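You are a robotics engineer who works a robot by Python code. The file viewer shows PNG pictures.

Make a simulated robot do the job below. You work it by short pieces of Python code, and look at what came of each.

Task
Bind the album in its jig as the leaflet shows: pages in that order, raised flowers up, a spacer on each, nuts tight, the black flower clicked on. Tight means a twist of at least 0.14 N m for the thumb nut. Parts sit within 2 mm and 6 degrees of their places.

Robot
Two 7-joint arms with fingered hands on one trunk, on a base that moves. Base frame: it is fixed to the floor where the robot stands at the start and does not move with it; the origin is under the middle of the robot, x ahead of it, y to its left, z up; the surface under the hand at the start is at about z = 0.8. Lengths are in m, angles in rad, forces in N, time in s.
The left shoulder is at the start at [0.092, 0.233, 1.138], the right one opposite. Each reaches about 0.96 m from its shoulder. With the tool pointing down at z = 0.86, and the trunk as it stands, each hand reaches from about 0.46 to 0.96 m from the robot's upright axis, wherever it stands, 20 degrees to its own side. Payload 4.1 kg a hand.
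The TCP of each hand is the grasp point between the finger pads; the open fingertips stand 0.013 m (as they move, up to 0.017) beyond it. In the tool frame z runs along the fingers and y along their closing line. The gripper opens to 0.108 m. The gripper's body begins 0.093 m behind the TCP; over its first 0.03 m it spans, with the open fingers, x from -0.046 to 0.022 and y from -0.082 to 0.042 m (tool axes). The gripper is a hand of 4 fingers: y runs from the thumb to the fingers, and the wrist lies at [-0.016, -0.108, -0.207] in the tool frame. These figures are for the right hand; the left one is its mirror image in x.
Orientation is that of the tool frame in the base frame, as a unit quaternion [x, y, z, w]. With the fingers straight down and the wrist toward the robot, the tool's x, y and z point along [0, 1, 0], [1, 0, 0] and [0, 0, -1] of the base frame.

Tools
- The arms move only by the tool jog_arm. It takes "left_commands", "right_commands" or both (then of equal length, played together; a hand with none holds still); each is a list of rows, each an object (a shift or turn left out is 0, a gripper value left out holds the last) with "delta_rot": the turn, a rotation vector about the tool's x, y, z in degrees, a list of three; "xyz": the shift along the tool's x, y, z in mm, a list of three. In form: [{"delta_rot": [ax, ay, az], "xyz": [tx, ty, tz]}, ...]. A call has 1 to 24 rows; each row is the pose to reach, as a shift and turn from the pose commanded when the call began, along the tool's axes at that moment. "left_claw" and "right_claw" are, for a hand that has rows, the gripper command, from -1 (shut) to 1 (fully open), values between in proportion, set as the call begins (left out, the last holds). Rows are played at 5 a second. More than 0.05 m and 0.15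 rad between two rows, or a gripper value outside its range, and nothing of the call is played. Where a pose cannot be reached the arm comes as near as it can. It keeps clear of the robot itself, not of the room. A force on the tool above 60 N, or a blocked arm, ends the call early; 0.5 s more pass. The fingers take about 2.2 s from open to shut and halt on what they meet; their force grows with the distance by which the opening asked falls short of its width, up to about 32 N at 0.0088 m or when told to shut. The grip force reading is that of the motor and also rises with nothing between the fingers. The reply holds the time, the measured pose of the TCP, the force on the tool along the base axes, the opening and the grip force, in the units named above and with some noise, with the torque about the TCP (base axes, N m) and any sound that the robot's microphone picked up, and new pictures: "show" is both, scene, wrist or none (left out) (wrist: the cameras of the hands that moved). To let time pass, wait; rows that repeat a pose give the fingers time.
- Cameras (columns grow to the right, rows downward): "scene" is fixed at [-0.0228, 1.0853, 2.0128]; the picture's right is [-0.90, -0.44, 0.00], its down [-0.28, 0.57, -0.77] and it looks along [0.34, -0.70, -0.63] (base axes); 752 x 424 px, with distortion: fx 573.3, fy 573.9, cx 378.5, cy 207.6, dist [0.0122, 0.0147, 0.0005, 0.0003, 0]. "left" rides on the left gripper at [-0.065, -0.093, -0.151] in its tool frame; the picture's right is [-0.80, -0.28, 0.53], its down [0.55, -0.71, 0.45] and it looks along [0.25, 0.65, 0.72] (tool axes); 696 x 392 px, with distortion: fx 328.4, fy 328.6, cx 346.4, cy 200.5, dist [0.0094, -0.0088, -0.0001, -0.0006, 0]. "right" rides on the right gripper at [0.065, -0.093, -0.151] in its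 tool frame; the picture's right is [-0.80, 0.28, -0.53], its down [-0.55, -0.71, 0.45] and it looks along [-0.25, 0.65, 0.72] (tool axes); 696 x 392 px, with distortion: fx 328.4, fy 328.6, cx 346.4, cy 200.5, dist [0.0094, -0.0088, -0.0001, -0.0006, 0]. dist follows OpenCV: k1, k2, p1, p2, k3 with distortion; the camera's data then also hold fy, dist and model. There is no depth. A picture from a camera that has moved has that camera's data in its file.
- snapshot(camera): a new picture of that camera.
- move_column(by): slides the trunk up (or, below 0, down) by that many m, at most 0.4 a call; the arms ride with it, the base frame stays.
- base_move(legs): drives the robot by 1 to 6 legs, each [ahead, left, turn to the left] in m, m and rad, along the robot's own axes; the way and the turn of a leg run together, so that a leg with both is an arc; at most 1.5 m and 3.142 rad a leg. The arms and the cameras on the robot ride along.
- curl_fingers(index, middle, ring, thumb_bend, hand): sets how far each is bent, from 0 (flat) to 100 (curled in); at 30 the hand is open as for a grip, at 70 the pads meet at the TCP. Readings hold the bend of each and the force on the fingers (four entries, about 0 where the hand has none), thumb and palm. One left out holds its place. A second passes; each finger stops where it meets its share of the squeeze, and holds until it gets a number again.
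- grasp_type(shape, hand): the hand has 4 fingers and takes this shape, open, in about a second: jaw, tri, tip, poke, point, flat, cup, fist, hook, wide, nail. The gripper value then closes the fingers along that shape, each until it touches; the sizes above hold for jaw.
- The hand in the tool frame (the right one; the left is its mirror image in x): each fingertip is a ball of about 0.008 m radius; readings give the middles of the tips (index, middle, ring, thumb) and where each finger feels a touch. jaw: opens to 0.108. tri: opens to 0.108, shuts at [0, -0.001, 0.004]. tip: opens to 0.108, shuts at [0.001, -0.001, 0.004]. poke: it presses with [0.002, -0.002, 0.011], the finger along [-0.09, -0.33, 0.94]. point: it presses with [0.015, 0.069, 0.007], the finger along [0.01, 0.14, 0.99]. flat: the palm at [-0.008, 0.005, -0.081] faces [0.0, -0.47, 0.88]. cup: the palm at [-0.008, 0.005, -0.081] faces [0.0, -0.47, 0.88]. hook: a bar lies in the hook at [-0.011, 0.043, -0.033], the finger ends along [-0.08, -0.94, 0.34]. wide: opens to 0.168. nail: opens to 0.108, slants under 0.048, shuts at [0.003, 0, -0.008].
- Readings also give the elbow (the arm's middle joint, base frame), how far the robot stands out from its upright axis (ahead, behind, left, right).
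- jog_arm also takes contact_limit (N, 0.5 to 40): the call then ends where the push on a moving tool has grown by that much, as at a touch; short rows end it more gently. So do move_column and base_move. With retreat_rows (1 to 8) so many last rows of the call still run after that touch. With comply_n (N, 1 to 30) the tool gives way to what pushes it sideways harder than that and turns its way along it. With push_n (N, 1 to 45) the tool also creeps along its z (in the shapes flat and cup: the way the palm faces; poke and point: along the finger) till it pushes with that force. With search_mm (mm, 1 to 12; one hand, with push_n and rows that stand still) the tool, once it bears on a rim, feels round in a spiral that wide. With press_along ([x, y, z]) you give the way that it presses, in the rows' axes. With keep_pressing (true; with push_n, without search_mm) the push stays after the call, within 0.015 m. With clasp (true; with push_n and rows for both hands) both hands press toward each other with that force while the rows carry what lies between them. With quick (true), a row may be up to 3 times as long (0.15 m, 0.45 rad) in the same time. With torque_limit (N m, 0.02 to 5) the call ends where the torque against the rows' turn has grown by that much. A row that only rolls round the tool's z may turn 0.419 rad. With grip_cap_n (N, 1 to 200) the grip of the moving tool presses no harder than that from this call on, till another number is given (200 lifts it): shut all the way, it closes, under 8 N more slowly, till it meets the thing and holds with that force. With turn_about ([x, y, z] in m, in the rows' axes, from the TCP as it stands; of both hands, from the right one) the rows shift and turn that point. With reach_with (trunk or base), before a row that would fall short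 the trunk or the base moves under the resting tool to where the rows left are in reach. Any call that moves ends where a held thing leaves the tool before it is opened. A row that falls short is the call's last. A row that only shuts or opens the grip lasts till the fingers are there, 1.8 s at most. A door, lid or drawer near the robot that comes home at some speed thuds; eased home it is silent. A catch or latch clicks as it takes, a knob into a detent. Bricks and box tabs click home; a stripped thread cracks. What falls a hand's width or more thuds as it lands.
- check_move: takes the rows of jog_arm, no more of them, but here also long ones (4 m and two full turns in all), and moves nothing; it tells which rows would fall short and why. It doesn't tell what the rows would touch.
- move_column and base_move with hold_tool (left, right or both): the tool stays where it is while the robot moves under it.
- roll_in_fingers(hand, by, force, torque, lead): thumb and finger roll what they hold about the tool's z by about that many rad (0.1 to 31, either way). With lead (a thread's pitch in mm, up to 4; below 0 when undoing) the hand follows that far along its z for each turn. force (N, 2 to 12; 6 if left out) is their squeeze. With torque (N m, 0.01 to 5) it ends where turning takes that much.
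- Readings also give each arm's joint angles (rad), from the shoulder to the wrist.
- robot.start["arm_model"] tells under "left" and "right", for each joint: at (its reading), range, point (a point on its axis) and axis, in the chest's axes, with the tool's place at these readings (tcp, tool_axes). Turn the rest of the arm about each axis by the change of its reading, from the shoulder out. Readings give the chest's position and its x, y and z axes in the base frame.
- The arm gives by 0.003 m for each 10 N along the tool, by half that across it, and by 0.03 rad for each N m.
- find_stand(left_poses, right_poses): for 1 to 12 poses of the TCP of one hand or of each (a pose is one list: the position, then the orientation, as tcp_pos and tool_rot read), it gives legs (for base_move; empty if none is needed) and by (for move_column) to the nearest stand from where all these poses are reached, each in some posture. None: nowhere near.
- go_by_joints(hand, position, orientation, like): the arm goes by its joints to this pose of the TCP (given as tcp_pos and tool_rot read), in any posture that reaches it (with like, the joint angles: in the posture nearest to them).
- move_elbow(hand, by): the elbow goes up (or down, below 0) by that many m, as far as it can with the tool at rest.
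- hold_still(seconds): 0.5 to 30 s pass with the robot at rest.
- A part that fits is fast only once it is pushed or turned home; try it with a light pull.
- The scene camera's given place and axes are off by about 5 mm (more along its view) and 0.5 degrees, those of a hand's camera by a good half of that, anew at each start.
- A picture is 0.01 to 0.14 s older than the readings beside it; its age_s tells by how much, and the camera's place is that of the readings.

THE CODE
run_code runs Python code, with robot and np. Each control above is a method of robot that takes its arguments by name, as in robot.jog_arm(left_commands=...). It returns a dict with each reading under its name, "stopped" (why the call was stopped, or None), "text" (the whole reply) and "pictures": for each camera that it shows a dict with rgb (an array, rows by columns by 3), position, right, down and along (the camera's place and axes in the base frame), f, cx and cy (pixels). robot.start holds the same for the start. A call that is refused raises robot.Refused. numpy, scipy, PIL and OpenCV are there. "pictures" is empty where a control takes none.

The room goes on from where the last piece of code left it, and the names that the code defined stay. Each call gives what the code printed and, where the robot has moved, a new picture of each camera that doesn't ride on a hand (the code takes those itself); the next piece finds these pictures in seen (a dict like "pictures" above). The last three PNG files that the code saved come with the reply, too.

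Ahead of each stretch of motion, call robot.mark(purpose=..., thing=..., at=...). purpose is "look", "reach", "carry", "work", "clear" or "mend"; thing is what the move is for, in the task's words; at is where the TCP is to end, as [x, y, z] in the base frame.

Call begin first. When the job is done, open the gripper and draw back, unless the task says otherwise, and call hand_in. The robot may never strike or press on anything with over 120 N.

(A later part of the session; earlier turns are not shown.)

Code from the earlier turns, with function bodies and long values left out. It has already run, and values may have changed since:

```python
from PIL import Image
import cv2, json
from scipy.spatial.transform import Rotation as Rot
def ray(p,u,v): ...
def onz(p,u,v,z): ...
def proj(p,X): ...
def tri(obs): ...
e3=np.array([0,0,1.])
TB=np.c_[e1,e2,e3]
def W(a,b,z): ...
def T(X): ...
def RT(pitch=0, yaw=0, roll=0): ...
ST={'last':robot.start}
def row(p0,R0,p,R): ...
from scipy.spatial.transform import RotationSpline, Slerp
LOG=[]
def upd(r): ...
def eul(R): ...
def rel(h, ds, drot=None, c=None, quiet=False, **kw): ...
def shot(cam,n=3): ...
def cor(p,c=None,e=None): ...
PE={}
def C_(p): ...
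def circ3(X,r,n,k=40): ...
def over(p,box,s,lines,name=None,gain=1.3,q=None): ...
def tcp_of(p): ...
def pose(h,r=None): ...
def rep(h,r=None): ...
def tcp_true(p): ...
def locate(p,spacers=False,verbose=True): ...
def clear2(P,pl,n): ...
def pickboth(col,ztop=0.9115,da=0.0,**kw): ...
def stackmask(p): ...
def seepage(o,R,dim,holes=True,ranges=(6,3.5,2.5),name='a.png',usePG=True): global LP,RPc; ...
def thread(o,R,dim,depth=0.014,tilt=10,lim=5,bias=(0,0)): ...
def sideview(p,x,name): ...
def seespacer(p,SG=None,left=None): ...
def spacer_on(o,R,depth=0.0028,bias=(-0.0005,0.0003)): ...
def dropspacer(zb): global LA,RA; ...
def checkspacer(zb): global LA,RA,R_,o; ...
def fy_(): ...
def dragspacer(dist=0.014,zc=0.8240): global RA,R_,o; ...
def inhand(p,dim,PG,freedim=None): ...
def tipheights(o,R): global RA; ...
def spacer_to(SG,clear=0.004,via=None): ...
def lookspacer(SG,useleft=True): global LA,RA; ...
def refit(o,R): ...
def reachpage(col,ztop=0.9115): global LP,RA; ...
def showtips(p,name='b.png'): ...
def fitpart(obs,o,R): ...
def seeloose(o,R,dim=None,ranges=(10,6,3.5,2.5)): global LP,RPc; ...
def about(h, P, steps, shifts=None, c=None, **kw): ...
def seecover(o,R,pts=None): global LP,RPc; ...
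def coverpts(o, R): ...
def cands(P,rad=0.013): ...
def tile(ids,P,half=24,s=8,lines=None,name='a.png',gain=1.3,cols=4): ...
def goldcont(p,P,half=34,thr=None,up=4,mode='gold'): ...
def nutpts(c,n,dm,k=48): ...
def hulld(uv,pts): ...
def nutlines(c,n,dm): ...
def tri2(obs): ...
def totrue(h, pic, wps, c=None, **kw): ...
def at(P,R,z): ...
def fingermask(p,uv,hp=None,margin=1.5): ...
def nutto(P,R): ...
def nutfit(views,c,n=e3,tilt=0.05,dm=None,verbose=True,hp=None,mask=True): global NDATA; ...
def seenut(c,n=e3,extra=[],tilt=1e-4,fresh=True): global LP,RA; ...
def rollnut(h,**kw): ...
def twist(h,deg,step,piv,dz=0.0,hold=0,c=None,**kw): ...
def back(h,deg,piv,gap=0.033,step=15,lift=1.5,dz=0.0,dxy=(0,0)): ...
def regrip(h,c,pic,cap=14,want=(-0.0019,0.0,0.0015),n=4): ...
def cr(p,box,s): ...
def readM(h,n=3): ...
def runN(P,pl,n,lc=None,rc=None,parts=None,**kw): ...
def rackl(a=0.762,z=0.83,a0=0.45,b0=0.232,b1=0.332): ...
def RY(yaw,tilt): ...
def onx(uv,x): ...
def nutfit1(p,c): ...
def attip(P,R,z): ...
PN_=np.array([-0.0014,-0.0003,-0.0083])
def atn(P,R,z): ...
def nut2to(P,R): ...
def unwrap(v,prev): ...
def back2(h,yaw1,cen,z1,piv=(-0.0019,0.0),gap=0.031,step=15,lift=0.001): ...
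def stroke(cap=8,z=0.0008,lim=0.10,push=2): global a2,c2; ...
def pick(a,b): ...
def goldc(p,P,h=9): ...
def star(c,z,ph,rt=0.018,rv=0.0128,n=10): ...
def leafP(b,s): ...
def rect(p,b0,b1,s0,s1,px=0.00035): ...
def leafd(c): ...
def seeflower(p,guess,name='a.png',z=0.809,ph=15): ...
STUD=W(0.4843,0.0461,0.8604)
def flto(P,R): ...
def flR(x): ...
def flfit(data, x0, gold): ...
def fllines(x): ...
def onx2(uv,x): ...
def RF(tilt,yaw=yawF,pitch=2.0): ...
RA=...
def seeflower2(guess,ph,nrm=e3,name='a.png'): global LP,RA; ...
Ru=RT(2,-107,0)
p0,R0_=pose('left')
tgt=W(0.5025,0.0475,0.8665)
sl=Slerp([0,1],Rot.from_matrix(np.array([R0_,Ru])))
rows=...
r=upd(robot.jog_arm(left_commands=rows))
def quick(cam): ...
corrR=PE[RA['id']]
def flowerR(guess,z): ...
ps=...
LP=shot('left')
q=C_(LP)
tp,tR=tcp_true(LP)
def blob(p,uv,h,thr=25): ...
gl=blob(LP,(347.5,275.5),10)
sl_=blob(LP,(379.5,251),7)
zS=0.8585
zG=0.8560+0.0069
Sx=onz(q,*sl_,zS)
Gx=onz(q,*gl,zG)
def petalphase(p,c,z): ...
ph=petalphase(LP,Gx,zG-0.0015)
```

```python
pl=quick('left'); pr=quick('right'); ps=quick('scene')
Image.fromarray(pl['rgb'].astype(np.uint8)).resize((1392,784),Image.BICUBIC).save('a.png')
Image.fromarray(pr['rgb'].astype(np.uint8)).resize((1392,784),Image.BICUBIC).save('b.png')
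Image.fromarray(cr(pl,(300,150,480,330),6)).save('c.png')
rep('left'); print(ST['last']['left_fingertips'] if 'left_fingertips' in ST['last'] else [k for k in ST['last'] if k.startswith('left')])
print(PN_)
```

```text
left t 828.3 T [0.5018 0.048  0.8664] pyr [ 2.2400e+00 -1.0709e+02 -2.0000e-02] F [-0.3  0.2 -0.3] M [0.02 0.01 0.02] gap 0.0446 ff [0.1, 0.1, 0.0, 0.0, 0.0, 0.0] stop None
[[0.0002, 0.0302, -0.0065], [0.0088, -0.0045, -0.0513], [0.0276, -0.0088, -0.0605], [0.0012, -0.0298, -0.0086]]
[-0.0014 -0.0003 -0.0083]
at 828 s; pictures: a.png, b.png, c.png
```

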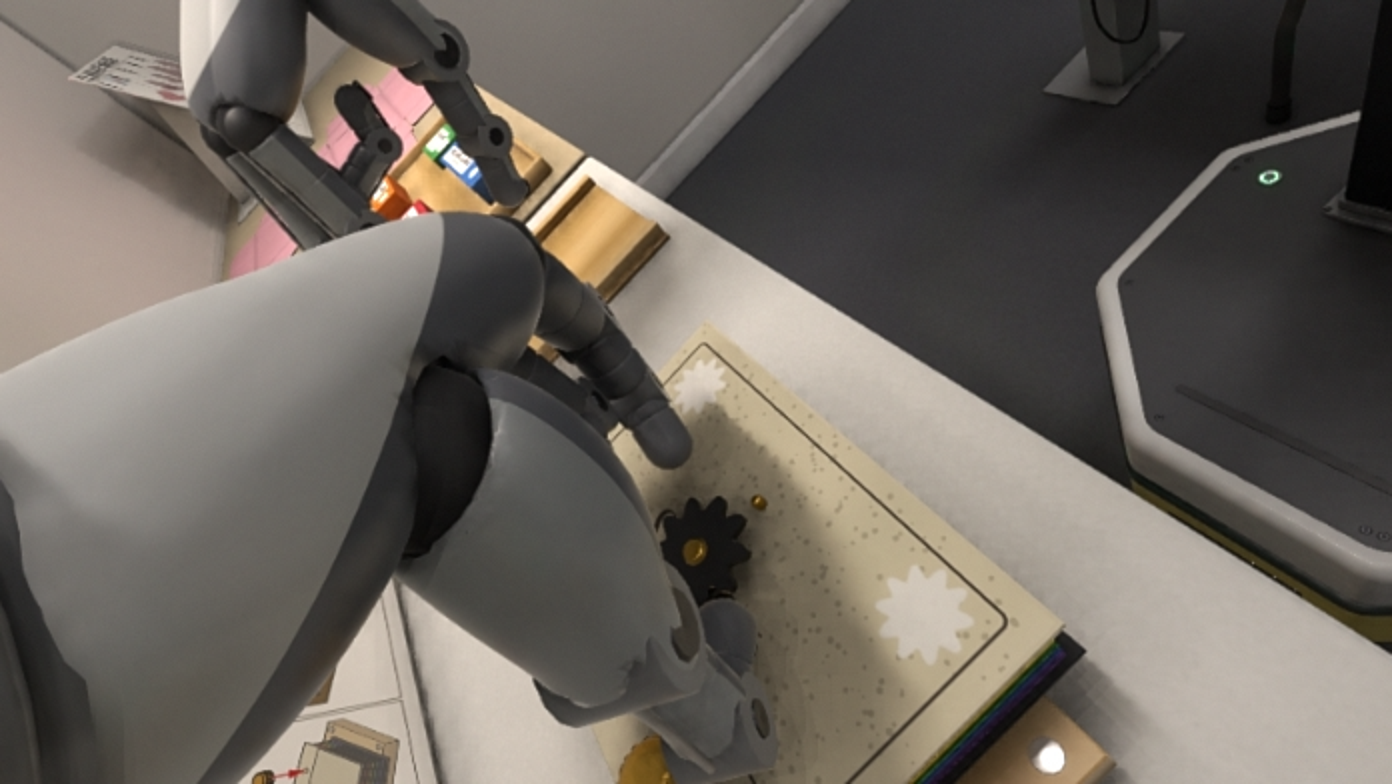

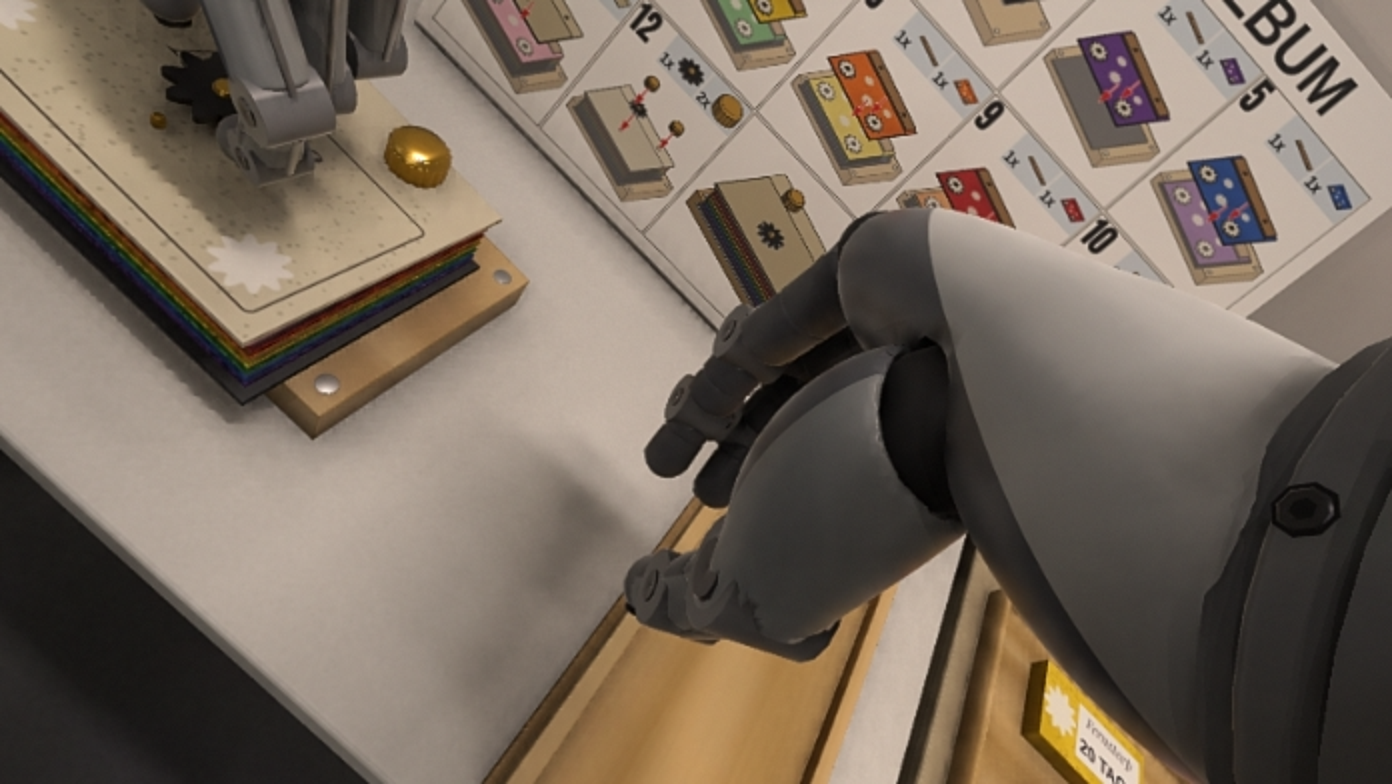

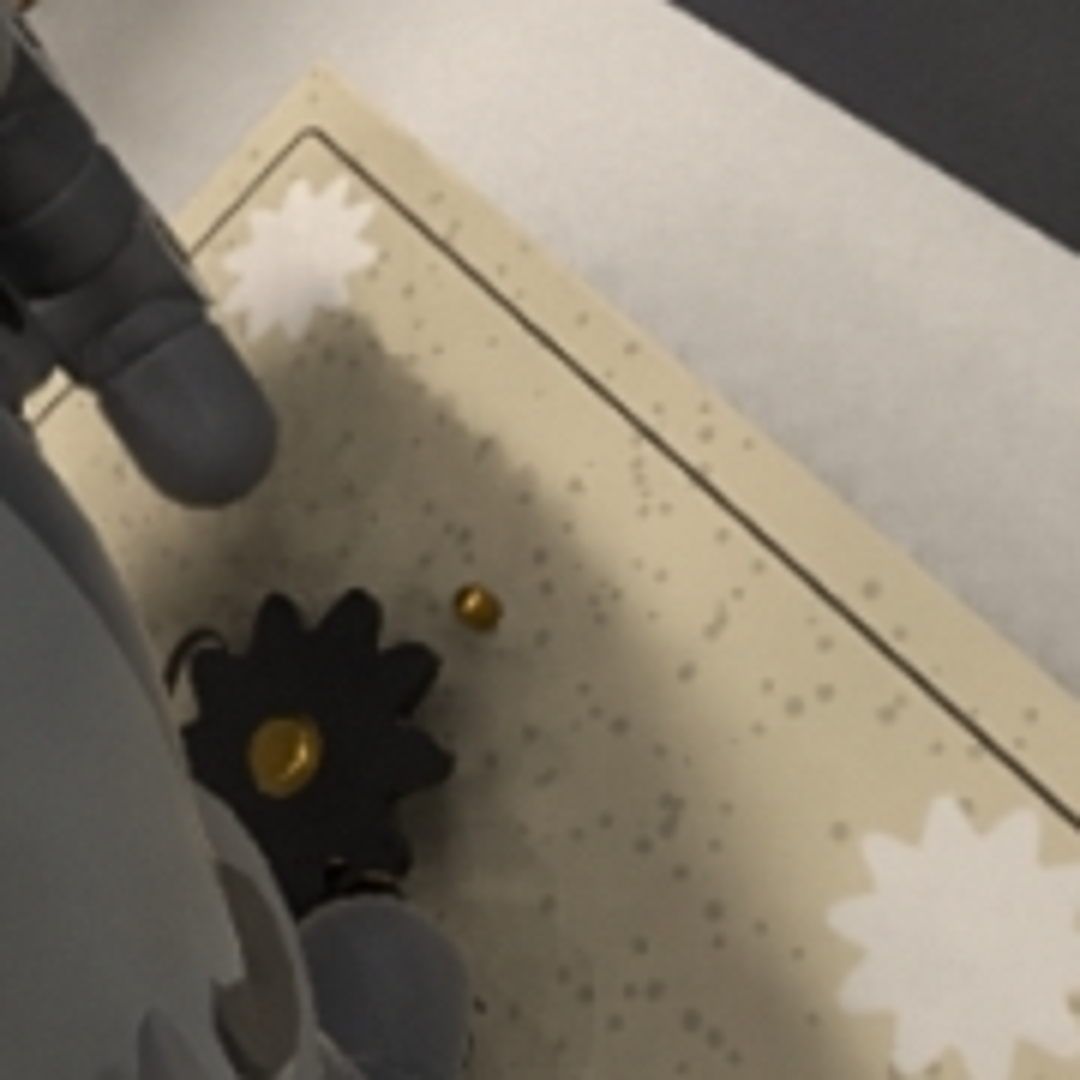

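```python
print([k for k in LOG[-1] if k.startswith('left')])
for r in LOG[-22:]:
    if 'left_tcp_pos' not in r: continue
    R=Rot.from_quat(r['left_tool_rot']).as_matrix() if 'left_tool_rot' in r else None
    tk=[k for k in r if k.startswith('left') and 'touch' in k]
    print(r['t'],T(np.array(r['left_tcp_pos'])).round(4),eul(R).round(1) if R is not None else '',r['left_finger_gap'],r['left_finger forces'],T(np.array(r['left_contact_force'])).round(1),[r[k] for k in tk],r['left_fingertips'][0],r['left_fingertips'][3],r['stopped'])
```

```text
['left_tcp_pos', 'left_tool_rot', 'left_contact_force', 'left_moment', 'left_finger_gap', 'left_finger_force', 'left_shape', 'left_bend', 'left_finger forces', 'left_fingertips', 'left_joint angles', 'left_elbow', "left joints allow a turn about the tool's z of"]
771.5 [0.5476 0.0861 0.8647] [   0.  -115.2   -0.4] 0.033 [0.0, 0.0, 0.1, 0.0, 0.0, 0.0] [ 0.2 -0.8  0.5] [] [-0.0014, 0.0237, -0.0073] [0.0006, -0.0247, -0.0099] None
772.8 [0.5511 0.0843 0.855 ] [   0.9 -114.7    0.5] 0.0336 [0.0, 0.1, 0.0, 0.0, 0.1, 0.1] [ 1.  -0.9  1.6] [] [-0.0017, 0.0243, -0.0074] [0.0006, -0.0247, -0.0099] None
779.8 [0.5495 0.0843 0.8566] [   1.  -114.6    0.2] 0.019 [0.3, 0.1, 0.0, 0.1, 0.3, 0.1] [ 0.6 -3.3  8.5] [[None, None, None, [-0.0002, -0.0116, -0.0078]]] [-0.0033, 0.0165, -0.007] [-0.0002, -0.0203, -0.0087] None
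781.3 [0.5492 0.0849 0.8549] [   0.8 -114.8    0.2] 0.0168 [19.7, 0.0, 0.0, 0.0, 18.0, 0.1] [ 1.8 -2.1  3.2] [[[-0.0027, 0.0106, -0.0085], None, None, [-0.0002, -0.0106, -0.0081]]] [-0.0028, 0.0143, -0.0075] [-0.0015, -0.0172, -0.0094] None
785.8 [0.5494 0.0859 0.8566] [   0.6 -139.     0.5] 0.0152 [15.3, 0.1, 0.0, 0.1, 14.5, 0.0] [-1.7 -0.6  1.4] [[[0.0013, 0.0115, -0.0011], None, None, [-0.0006, -0.0112, -0.0019]]] [-0.0011, 0.0144, -0.007] [-0.0009, -0.0162, -0.009] None
786.3 [0.5492 0.0858 0.857 ] [   0.8 -138.8    0.5] 0.0146 [18.8, 0.0, 0.0, 0.1, 17.9, 0.0] [-3.5  1.8  2. ] [[[0.0016, 0.01, -0.0022], None, None, [0.0029, -0.0106, -0.0012]]] [-0.0033, 0.0144, -0.0074] [-0.0016, -0.0166, -0.009] None
787.0 [0.5488 0.0858 0.8565] [   0.7 -138.8    0.7] 0.0135 [20.2, 0.0, 0.0, 0.0, 19.0, 0.0] [-2.7  0.9  4.4] [[[0.0006, 0.0099, -0.0021], None, None, [0.0035, -0.0101, -0.0004]]] [-0.0033, 0.0144, -0.0074] [-0.0009, -0.0161, -0.0093] None
787.5 [0.5487 0.0858 0.8564] [   0.7 -139.     0.7] 0.0136 [19.7, 0.0, 0.1, 0.0, 18.3, 0.0] [-3.2 -0.5  2.5] [[[0.0007, 0.0101, -0.0015], None, None, [0.004, -0.0107, -0.0013]]] [-0.0033, 0.0144, -0.0074] [-0.0009, -0.0161, -0.0093] None
789.8 [0.5504 0.0848 0.8567] [   0.7 -152.6    0.7] 0.0128 [20.0, 0.1, 0.0, 0.0, 17.3, 0.0] [-1.  -1.4  3.2] [[[-0.0038, 0.011, -0.0014], None, None, [0.0023, -0.0095, -0.0015]]] [-0.006, 0.0138, -0.0072] [-0.0009, -0.0161, -0.0093] None
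790.3 [0.5503 0.0848 0.8567] [   0.7 -152.6    0.7] 0.0128 [19.9, 0.1, 0.0, 0.0, 17.3, 0.1] [-1.3 -1.8  3.4] [[[-0.0044, 0.011, -0.0022], None, None, [0.0026, -0.0099, -0.0005]]] [-0.006, 0.0138, -0.0072] [-0.0009, -0.0161, -0.0093] None
793.6 [0.5484 0.0854 0.8712] [   0.4 -152.9    0.4] 0.0435 [0.0, 0.0, 0.1, 0.0, 0.0, 0.0] [ 0.2 -0.4  0.5] [] [-0.0011, 0.0292, -0.0074] [0.0017, -0.0305, -0.0098] None
798.4 [0.7787 0.1675 0.8386] [ 2.  -2.9 -0.4] 0.0435 [0.0, 0.0, 0.1, 0.0, 0.0, 0.0] [1.5 0.6 0.8] [] [-0.0011, 0.0292, -0.0074] [0.0017, -0.0305, -0.0098] None
800.4 [0.7836 0.1669 0.805 ] [ 1.9 -2.9  0.3] 0.0435 [0.0, 0.0, 0.0, 0.1, 0.0, 0.0] [0.7 0.4 0.6] [] [-0.0011, 0.0292, -0.0074] [0.0017, -0.0305, -0.0098] None
801.5 [0.7826 0.1652 0.8006] [ 2.  -2.9  0.2] 0.0437 [0.1, 0.1, 0.0, 0.1, 3.1, 0.1] [-0.3  1.7  2.1] [[None, None, None, [-0.0035, -0.0272, 0.0]]] [-0.0011, 0.0292, -0.0074] [0.0014, -0.0318, -0.0087] None
803.5 [0.7832 0.1659 0.8001] [ 2.  -2.9  0.2] 0.0293 [4.2, 0.1, 0.1, 0.0, 6.7, 0.1] [-0.9 -1.   2.6] [[[-0.0021, 0.0148, -0.0068], None, None, [-0.0017, -0.0182, -0.0057]]] [-0.002, 0.0199, -0.0077] [0.0001, -0.0239, -0.009] None
805.4 [0.7774 0.1648 0.8275] [ 2.1 -3.3  0.3] 0.029 [3.8, 0.0, 0.0, 0.0, 3.6, 0.1] [-0.2 -0.1 -0.1] [[[-0.0021, 0.0148, -0.006], None, None, [-0.0005, -0.0175, -0.0077]]] [-0.002, 0.0199, -0.0077] [0.0001, -0.0239, -0.009] None
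808.4 [0.4872 0.0464 0.8664] [ 1.8 -1.9 -0.1] 0.0202 [0.1, 0.0, 0.0, 0.0, 0.1, 0.0] [-0.8 -0.3  0.2] [] [-0.0017, 0.0144, -0.0089] [-0.0012, -0.019, -0.0098] None
810.0 [0.4963 0.0473 0.87  ] [ 1.6 -2.  -0.1] 0.0455 [0.0, 0.0, 0.0, 0.1, 0.0, 0.0] [-1.  -0.8  1.2] [] [0.0002, 0.0314, -0.0068] [0.002, -0.0314, -0.0096] None
813.8 [0.4919 0.0477 0.8652] [   1.9 -107.   -17.7] 0.0445 [0.1, 0.1, 0.0, 0.0, 0.0, 0.0] [-0.4  0.1 -0.4] [] [0.0002, 0.0302, -0.0065] [0.0012, -0.0298, -0.0086] None
814.8 [0.4924 0.0455 0.8579] [   2.  -107.   -17.6] 0.0448 [0.0, 0.0, 0.1, 0.0, 0.0, 0.1] [ 0.9 -0.4  0. ] [] [0.0002, 0.0302, -0.0065] [0.0012, -0.0298, -0.0086] None
815.8 [0.4913 0.0453 0.8584] [   2.  -106.8  -17.6] 0.0449 [0.0, 0.1, 0.0, 0.0, 0.4, 0.0] [-1.2  1.3  2.1] [[None, None, None, [0.0072, -0.025, -0.0018]]] [0.0002, 0.0302, -0.0065] [0.0012, -0.0298, -0.0086] None
828.3 [0.501  0.0477 0.8656] [ 2.200e+00 -1.071e+02  1.000e-01] 0.0446 [0.1, 0.1, 0.0, 0.0, 0.0, 0.0] [-0.3  0.2 -0.3] [] [0.0002, 0.0302, -0.0065] [0.0012, -0.0298, -0.0086] None
at 828 s; pictures: none, as the robot has not moved
```

```python
AA=np.arange(0.445,0.545,0.00025); BB=np.arange(-0.03,0.125,0.00025)
A_,B_=np.meshgrid(AA,BB,indexing='ij'); Z_=0.8566-(A_-0.4862)*np.tan(np.radians(1.8))
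GRID=(np.stack([A_,B_,Z_],-1).reshape(-1,3))@TB.T
def coverrect(q,rgb):
    w=proj(q,GRID).astype(np.float32).reshape(len(AA),len(BB),2)
    return cv2.remap(rgb.astype(np.float32),w[...,0],w[...,1],cv2.INTER_LINEAR)
import time
t0=time.time(); REFL=pl; R0_=coverrect(C_(pl),pl['rgb']); print(time.time()-t0)
Image.fromarray(np.clip(R0_,0,255).astype(np.uint8)).resize((1240,800)).save('a.png')
Image.fromarray(cr(pr,(50,10,170,110),8)).save('b.png')
print(W(1,0,0),TB)
```

```text
0.08076882362365723
[ 0.96501649 -0.26218918  0.        ] [[ 0.96501649  0.26218918  0.        ]
 [-0.26218918  0.96501649  0.        ]
 [ 0.          0.          1.        ]]
at 828 s; pictures: a.png, b.png
```

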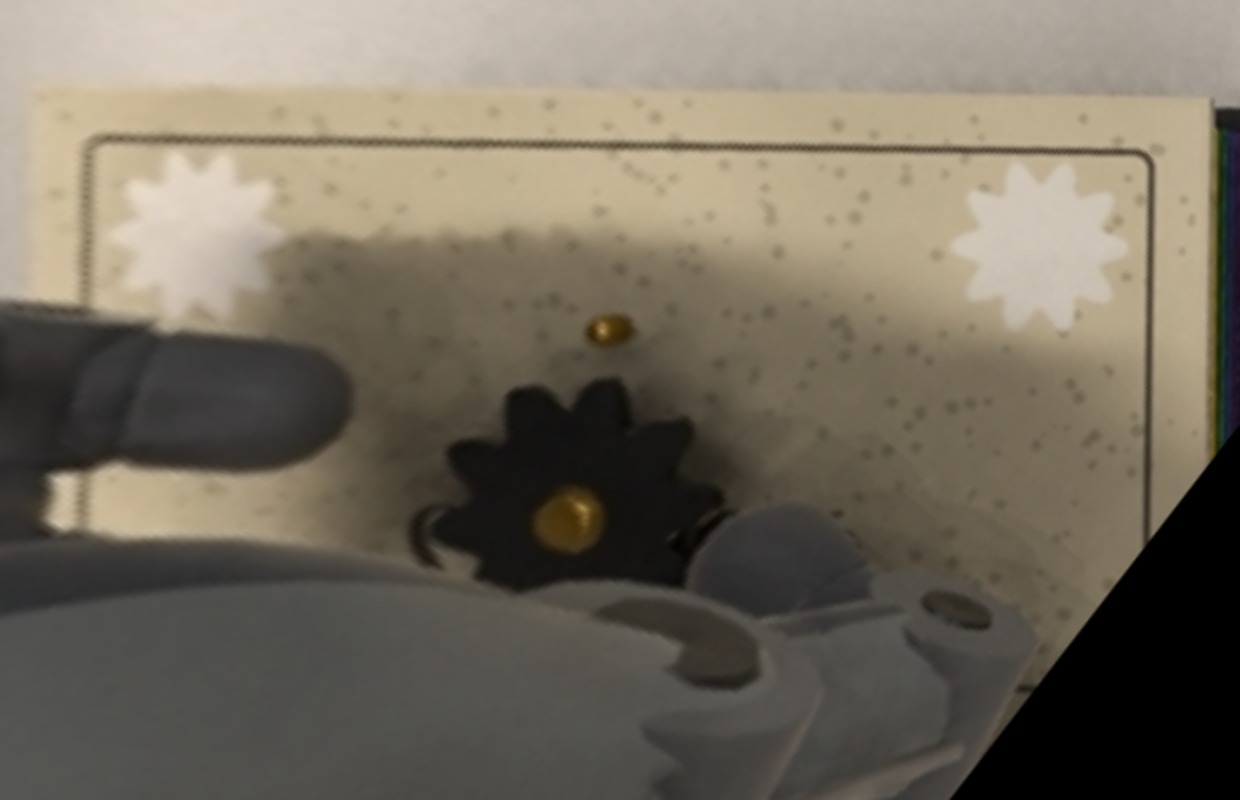

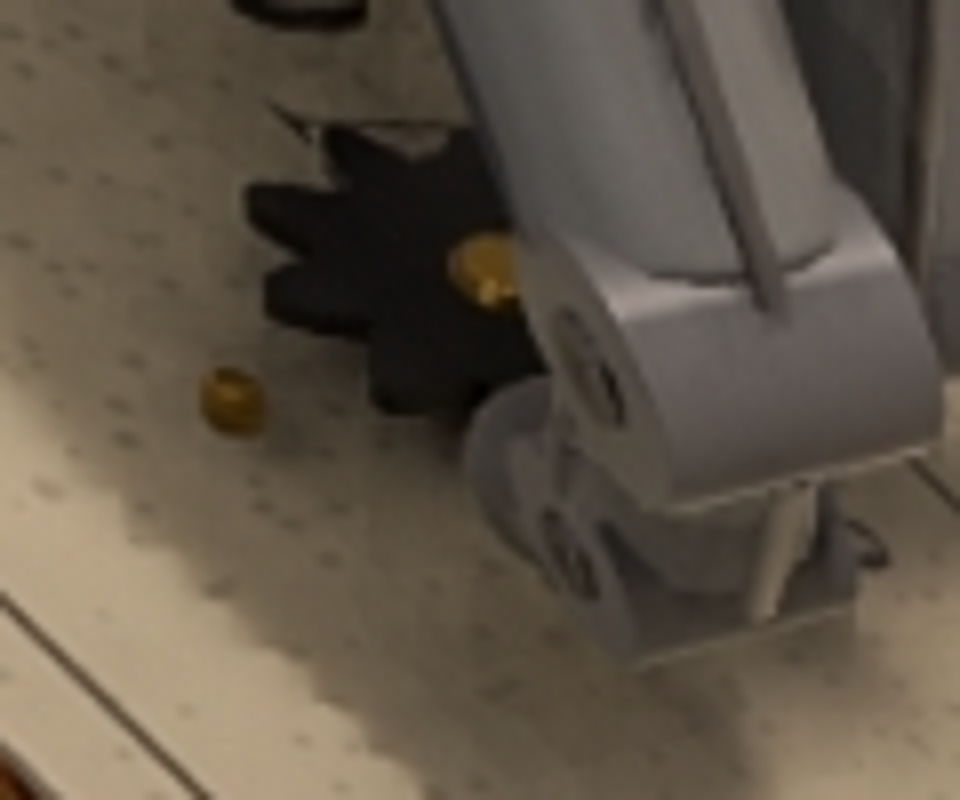

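```python
from scipy.optimize import least_squares
def hp(im):
    g=np.log(im[...,2]*0.6+im[...,1]*0.4+8).astype(np.float32); return cv2.GaussianBlur(g,(0,0),1.0)-cv2.GaussianBlur(g,(0,0),7)
REFL=shot('left'); REFR=shot('right'); H0=hp(coverrect(C_(REFL),REFL['rgb']))
PATCH=[(100,105,42),(520,122,50),(430,100,32),(325,82,30),(555,90,26),(55,80,22),(420,165,28),(500,200,30)]  # col,row,half
def locL(p,verbose=False):
    q=C_(p); H=hp(coverrect(q,p['rgb'])); X=[];U=[];sc=[]
    for c,r,h in PATCH:
        m=16; tpl=H0[r-h:r+h+1,c-h:c+h+1]; win=H[r-h-m:r+h+m+1,c-h-m:c+h+m+1]
        s=cv2.matchTemplate(win,tpl,cv2.TM_CCOEFF_NORMED); i,j=np.unravel_index(s.argmax(),s.shape)
        if s[i,j]<0.55 or min(i,j)==0 or max(i,j)==2*m: sc.append(None); continue
        di=0.5*(s[i-1,j]-s[i+1,j])/(s[i-1,j]-2*s[i,j]+s[i+1,j]); dj=0.5*(s[i,j-1]-s[i,j+1])/(s[i,j-1]-2*s[i,j]+s[i,j+1])
        cp=lambda rr,cc:(lambda a,b:W(a,b,0.8566-(a-0.4862)*0.0314))(AA[0]+rr*0.00025,BB[0]+cc*0.00025)
        X.append(cp(r,c)); U.append(proj(q,cp(r+i-m+di,c+j-m+dj))[0]); sc.append((round(float(s[i,j]),2),round((i-m+di)/4,1),round((j-m+dj)/4,1)))
    if verbose: print(sc)
    if len(X)<2: q['n']=0; return q
    X=np.array(X);U=np.array(U); tp,_=tcp_of(p)
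    def mk(x):
        D=Rot.from_rotvec(x[3:]).as_matrix(); z=dict(q); z['position']=tp+D@(np.array(q['position'])-tp)+x[:3]
        for k in('right','down','along'): z[k]=D@np.array(q[k])
        return z
    x=least_squares(lambda x:np.r_[(proj(mk(x),X)-U).ravel()/0.15,x[:3]/0.0007,x[3:]/0.004],np.zeros(6)).x
    z=mk(x); z['n']=len(X); z['tcp']=tp+x[:3]; z['x']=x
    if verbose: print('corr',T(x[:3]*1000).round(2),np.degrees(T(x[3:])).round(2),np.abs(proj(z,X)-U).max().round(2))
    return z
t0=time.time(); q=locL(quick('left'),True); print(time.time()-t0)
def goldpx(p,q,P,h):
    u,v=np.round(proj(q,P)[0]).astype(int); sub=p['rgb'][v-h:v+h+1,u-h:u+h+1].astype(float)
    s=(sub[...,0]-sub[...,2])/(sub[...,0]+10); w=np.clip((s-0.42)/0.15,0,1); yy,xx=np.mgrid[:w.shape[0],:w.shape[1]]
    return (np.array([u-h+(w*xx).sum()/w.sum(),v-h+(w*yy).sum()/w.sum()]) if w.sum()>5 else None),w.sum()
qL=C_(REFL); sl,_=goldpx(REFL,qL,W(0.4862,0.0476,0.8585),7); gl,ar=goldpx(REFL,qL,W(0.5081,0.0466,0.8629),11); print(sl,gl,ar)
SX=onz(qL,*sl,0.8586); GX=onz(qL,*gl,0.8626); print(T(SX),T(GX))
sr=blob(REFR,np.array([78.5,59.5]),7); print(sr)
qR=cor(REFR,None,corrR); Xr=onz(qR,*sr,0.8586); print(T(Xr)); qR['position']=np.array(qR['position'])+SX-Xr
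print(proj(qR,GX), 'seen approx',50+490/8-0.5,10+268/8-0.5)
print('rayL',T(ray(qL,*gl)),'rayR',T(ray(qR,*sr)))
```

```text
[(1.0, np.float64(-0.0), np.float64(-0.0)), (1.0, np.float64(-0.0), np.float64(-0.0)), (1.0, np.float64(-0.0), np.float64(0.0)), (1.0, np.float64(-0.0), np.float64(-0.0)), (1.0, np.float64(-0.0), np.float64(0.0)), (1.0, np.float64(-0.0), np.float64(0.0)), (0.99, np.float64(0.0), np.float64(-0.0)), (0.98, np.float64(-0.0), np.float64(-0.0))]
corr [0.01 0.02 0.01] [0.01 0.02 0.  ] 0.04
0.8624358177185059
[378.9993922  250.97032872] [347.27306514 275.02927824] 121.54674394540879
[0.48617381 0.04763041 0.8586    ] [0.50814352 0.04632388 0.8626    ]
[78.6980127  59.82077373]
[0.48440173 0.04591428 0.8586    ]
[[115.18584852  48.0351468 ]] seen approx 110.75 43.0
rayL [ 0.19486886 -0.59333871 -0.78100916] rayR [ 0.39452019  0.58935332 -0.70499396]
at 828 s; pictures: none, as the robot has not moved
```

```python
RR=coverrect(qR,REFR['rgb']); RL=coverrect(qL,REFL['rgb'])
im=np.stack([RR[...,1]*1.1,RL[...,1],RL[...,1]],-1)
Image.fromarray(np.clip(np.vstack([RR,im]),0,255).astype(np.uint8)).resize((1240,1600),Image.BICUBIC).save('a.png')
H=hp(RR)
for c,r,h in [(100,105,42),(520,122,40),(430,100,32),(325,82,30),(55,80,22),(420,165,28),(200,90,30),(260,140,20)]:
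    m=16; tpl=H0[r-h:r+h+1,c-h:c+h+1]; win=H[r-h-m:r+h+m+1,c-h-m:c+h+m+1]
    s=cv2.matchTemplate(win,tpl,cv2.TM_CCOEFF_NORMED); i,j=np.unravel_index(s.argmax(),s.shape); print(c,r,round(float(s[i,j]),2),(i-m)/4,(j-m)/4)
```

```text
100 105 0.98 0.25 0.75
520 122 0.21 -3.75 -3.5
430 100 0.21 0.25 -4.0
325 82 0.96 0.25 0.75
55 80 0.96 0.25 0.75
420 165 0.92 0.25 0.75
200 90 0.97 0.25 1.0
260 140 0.9 0.25 0.75
at 828 s; pictures: a.png
```

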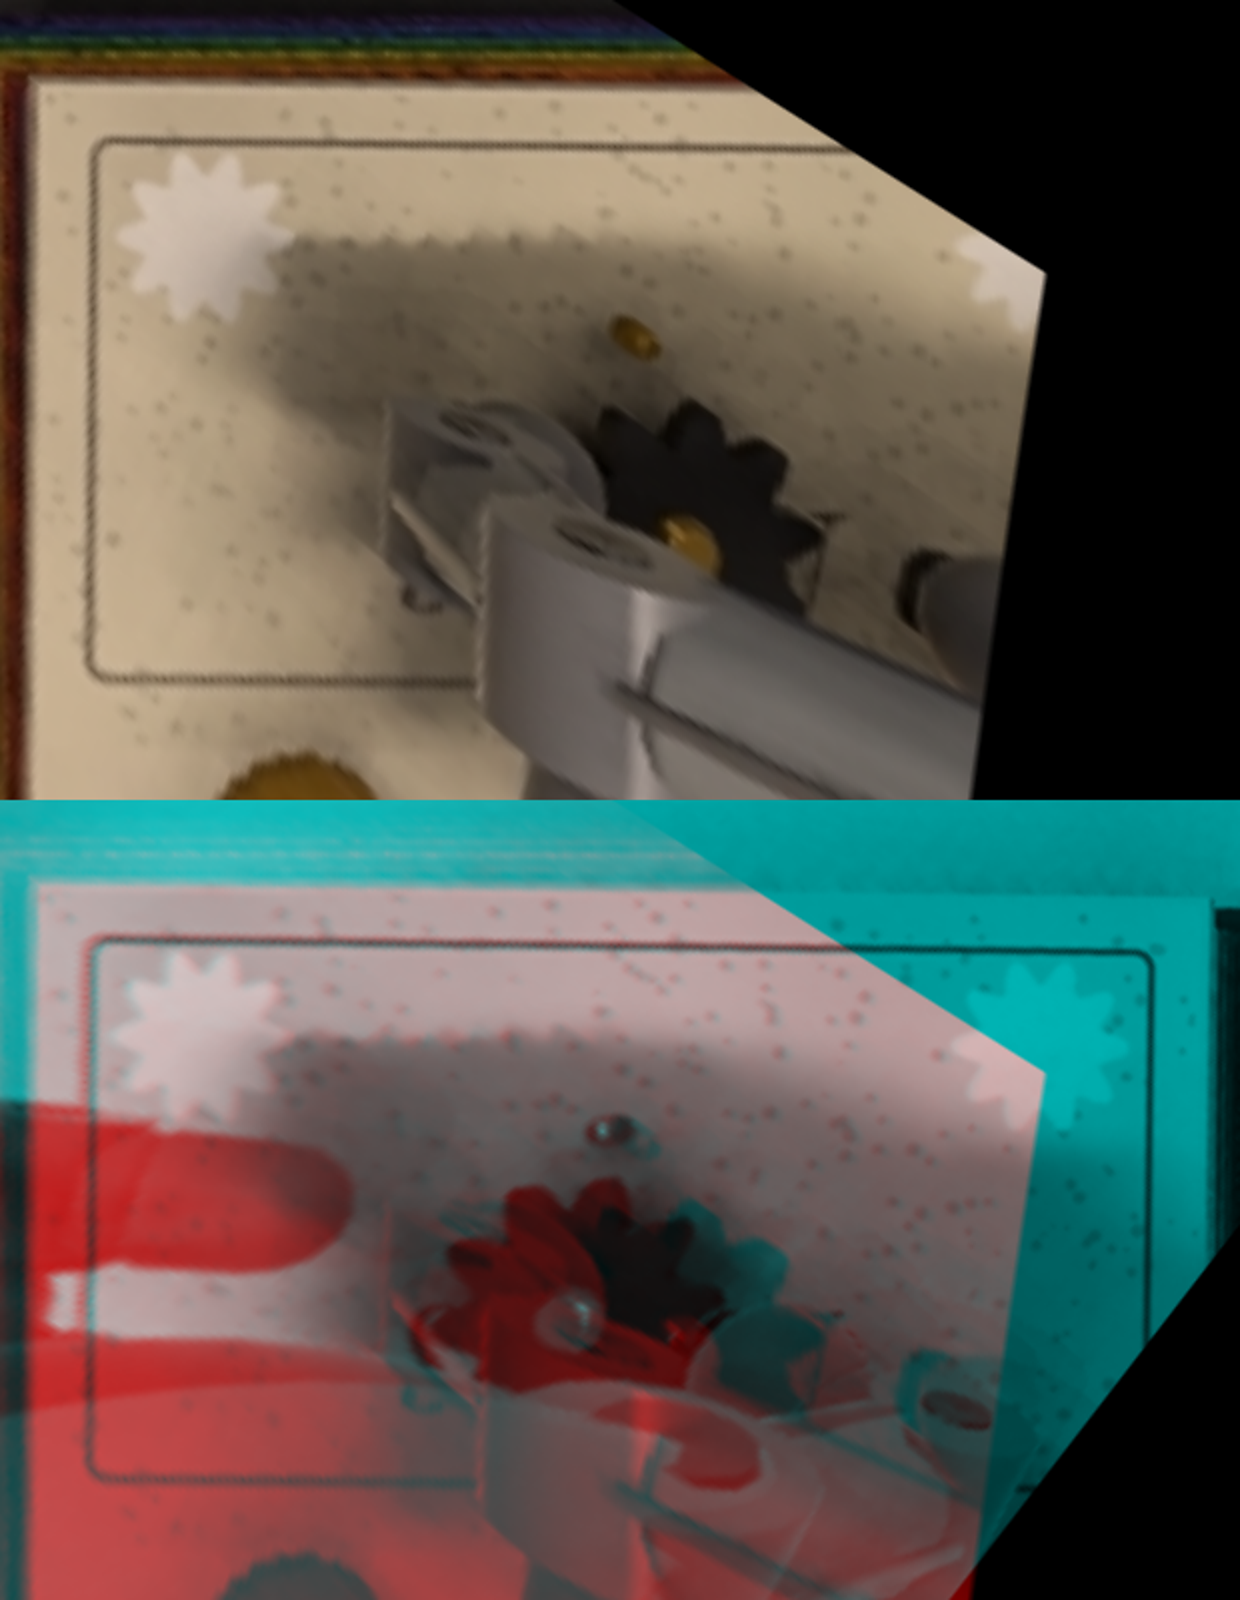

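```python
qR['position']=np.array(qR['position'])-W(0.00025,0.0008,0)
SX,res=tri([(qL,*sl),(qR,*sr)]); print('stud',T(SX).round(4),res)
zc=lambda a:0.8566-(a-0.4862)*0.0314
def rectat(q,rgb,c,dz,h=0.024,st=0.0001):
    g=np.arange(-h,h,st); A,B=np.meshgrid(c[0]+g,c[1]+g,indexing='ij'); P=np.stack([A,B,zc(A)+dz],-1).reshape(-1,3)@TB.T
    w=proj(q,P).astype(np.float32).reshape(len(g),len(g),2); return cv2.remap(rgb.astype(np.float32),w[...,0],w[...,1],cv2.INTER_CUBIC)
def flview(obs,c,dz,ph,name='a.png',gain=2.0):
    ims=[]
    for q,rgb in obs:
        im=np.ascontiguousarray(np.clip(rectat(q,rgb,c,dz)*gain,0,255).astype(np.uint8))
        cv2.circle(im,(240,240),170,(0,255,0),1)
        for k in range(10):
            t=np.radians(ph+36*k); cv2.line(im,(int(240+120*np.sin(t)),int(240+120*np.cos(t))),(int(240+190*np.sin(t)),int(240+190*np.cos(t))),(255,0,0),1)
        cv2.drawMarker(im,(240,240),(0,255,255),cv2.MARKER_CROSS,14,1); ims.append(im)
    return np.hstack(ims)
rows_=[flview([(qL,REFL['rgb']),(qR,REFR['rgb'])],(0.5078,0.0474),dz,24) for dz in (0.005,0.006,0.008)]
Image.fromarray(np.vstack(rows_)).save('a.png')
```

```text
stud [0.4862 0.0473 0.8581] [array([ 0., -0.]), array([ 0., -0.])]
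at 828 s; pictures: a.png
```

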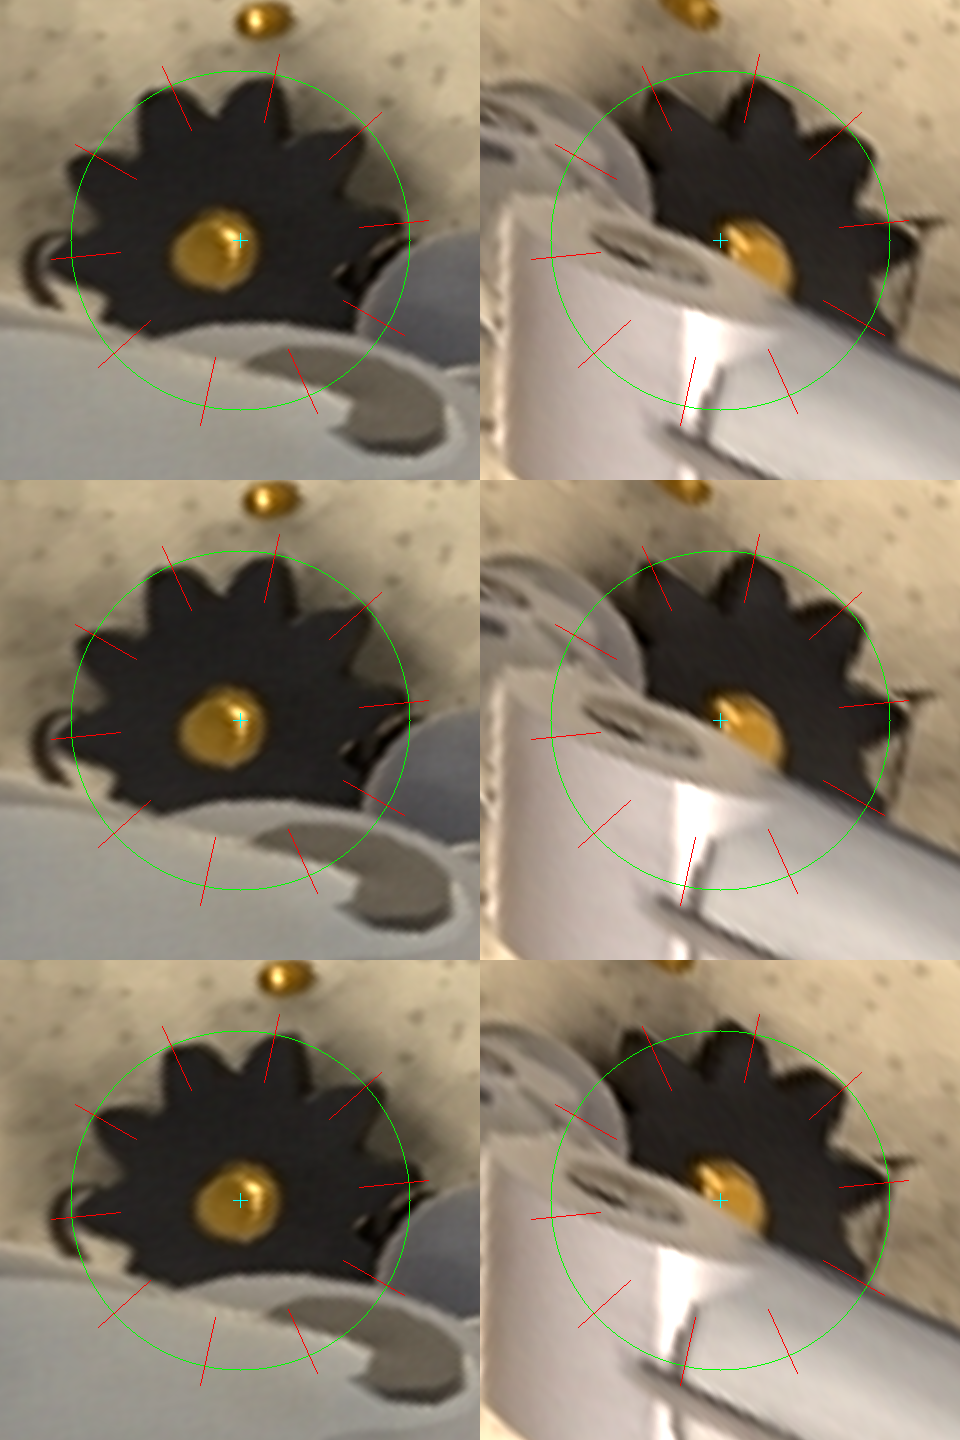

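```python
FC=W(0.5078,0.0475,zc(0.5078)+0.007)
p,R=pose('left'); tgt=FC-R@np.array([-0.0011,-0.0015,-0.0055]); tgt[2]=0.8578
print(T(tgt),T(tgt-p))
robot.mark(purpose='reach',thing='black flower',at=[float(v) for v in tgt])
d=T(tgt-p)
r=rel('left',[d*[0.4,0.4,0.2],d*[0.8,0.8,0.5],d*[1,1,0.8],d])
pl=quick('left'); pr=quick('right'); q=locL(pl,True)
g,ar=goldpx(pl,q,FC+e3*0.0015,12); G=onz(q,*g,zc(0.5078)+0.0085); tp,tR=tcp_of(pl)
print('gold',T(G).round(4),ar,'in tool',(tR.T@(G-q['tcp'])*1000).round(1),'tcp',T(q['tcp']).round(4))
Image.fromarray(np.hstack([cr(pl,(300,180,440,320),6),cr(pr,(40,0,180,140),6)])).save('a.png')
Image.fromarray(flview([(q,pl['rgb']),(qR,pr['rgb'])],(0.5078,0.0475),0.0072,24)).save('b.png')
```

```text
[0.50834612 0.04553884 0.8578    ] [ 0.00656103 -0.00245064 -0.00863491]
left t 829.4 T [0.5087 0.0463 0.8598] pyr [   2.27 -107.06   -0.18] F [ 0.4 -0.5  1. ] M [ 0.09 -0.02 -0.01] gap 0.0444 ff [0.0, 0.0, 0.0, 0.1, 0.3, 0.0] stop None
[(0.98, np.float64(-0.1), np.float64(0.2)), (0.97, np.float64(-0.1), np.float64(1.0)), (0.96, np.float64(-0.1), np.float64(0.8)), (0.97, np.float64(-0.1), np.float64(0.7)), (0.98, np.float64(-0.1), np.float64(1.2)), (0.99, np.float64(-0.0), np.float64(0.0)), (0.89, np.float64(0.1), np.float64(0.8)), (0.61, np.float64(0.2), np.float64(1.0))]
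corr [ 0.   -1.55 -1.3 ] [-0.02  0.05 -0.04] 0.14
gold [0.5079 0.0478 0.8644] 133.8364973404378 in tool [-1.7 -2.4 -6.1] tcp [0.5087 0.0447 0.8585]
at 830 s; pictures: scene, a.png, b.png
```

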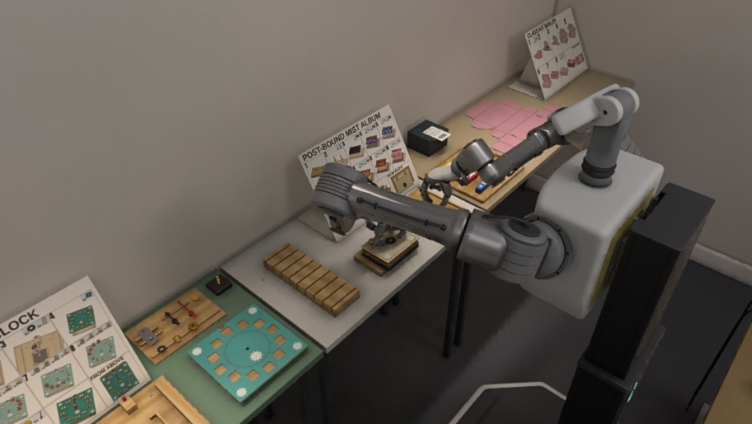

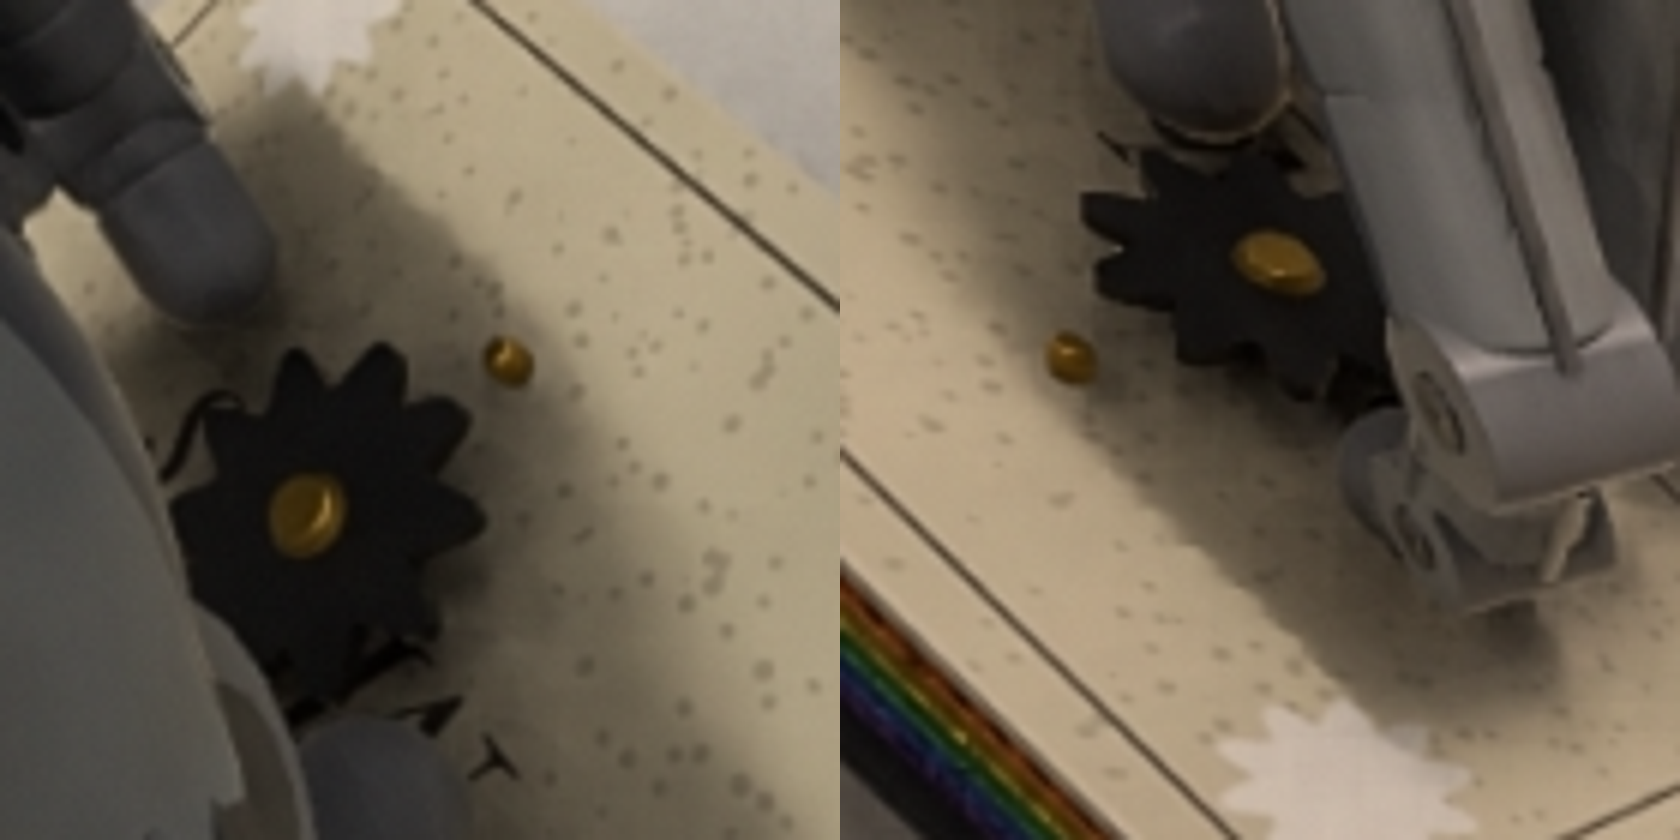

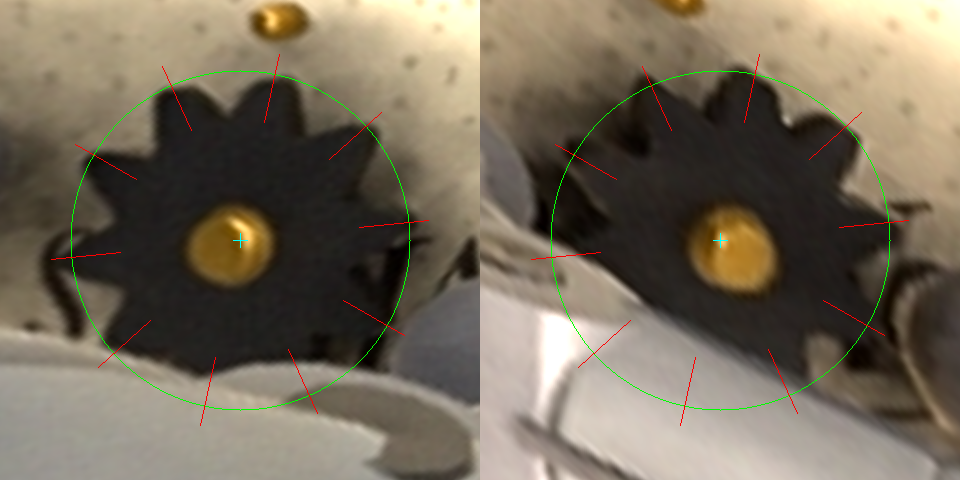

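```python
def both(guess,verbose=True):
    pl=quick('left'); pr=quick('right'); q=locL(pl)
    g,ar=goldpx(pl,q,guess,13); g2,ar2=goldpx(pr,qR,guess,11)
    G,res=tri([(q,*g),(qR,*g2)]) if g2 is not None else (onz(q,*g,guess[2]),None)
    tp,tR=tcp_of(pl); tp=q.get('tcp',tp)
    if verbose: print('gold',T(G).round(4),res,round(ar),round(ar2),'in tool',(tR.T@(G-tp)*1000).round(1),'tcp',T(tp).round(4),'n',q['n'],T(q['x'][:3]*1000).round(1) if q['n'] else '')
    return G,pl,pr,q
G,pl,pr,q=both(FC+e3*0.0015); print(T(tcp_of(pl)[0]),ST['last']['left_fingertips'],{k:v for k,v in ST['last'].items() if 'touch' in k}, T(np.array(ST['last']['left_tcp_pos'])))
Image.fromarray(np.hstack([cr(pl,(300,180,440,360),5),cr(pr,(40,0,180,180),5)])).save('a.png')
```

```text
gold [0.5084 0.0475 0.8642] [array([ 0.2, -0.1]), array([ 0.1, -0. ])] 132 125 in tool [-1.1 -2.4 -5.9] tcp [0.5087 0.0446 0.8585] n 8 [-0.  -1.7 -1.4]
[0.5087323  0.04626749 0.85985655] [[0.0002, 0.0302, -0.0065], [0.0088, -0.0045, -0.0513], [0.0276, -0.0088, -0.0605], [0.0012, -0.0298, -0.0086]] {} [0.50762418 0.04589928 0.8582    ]
at 834 s; pictures: a.png
```

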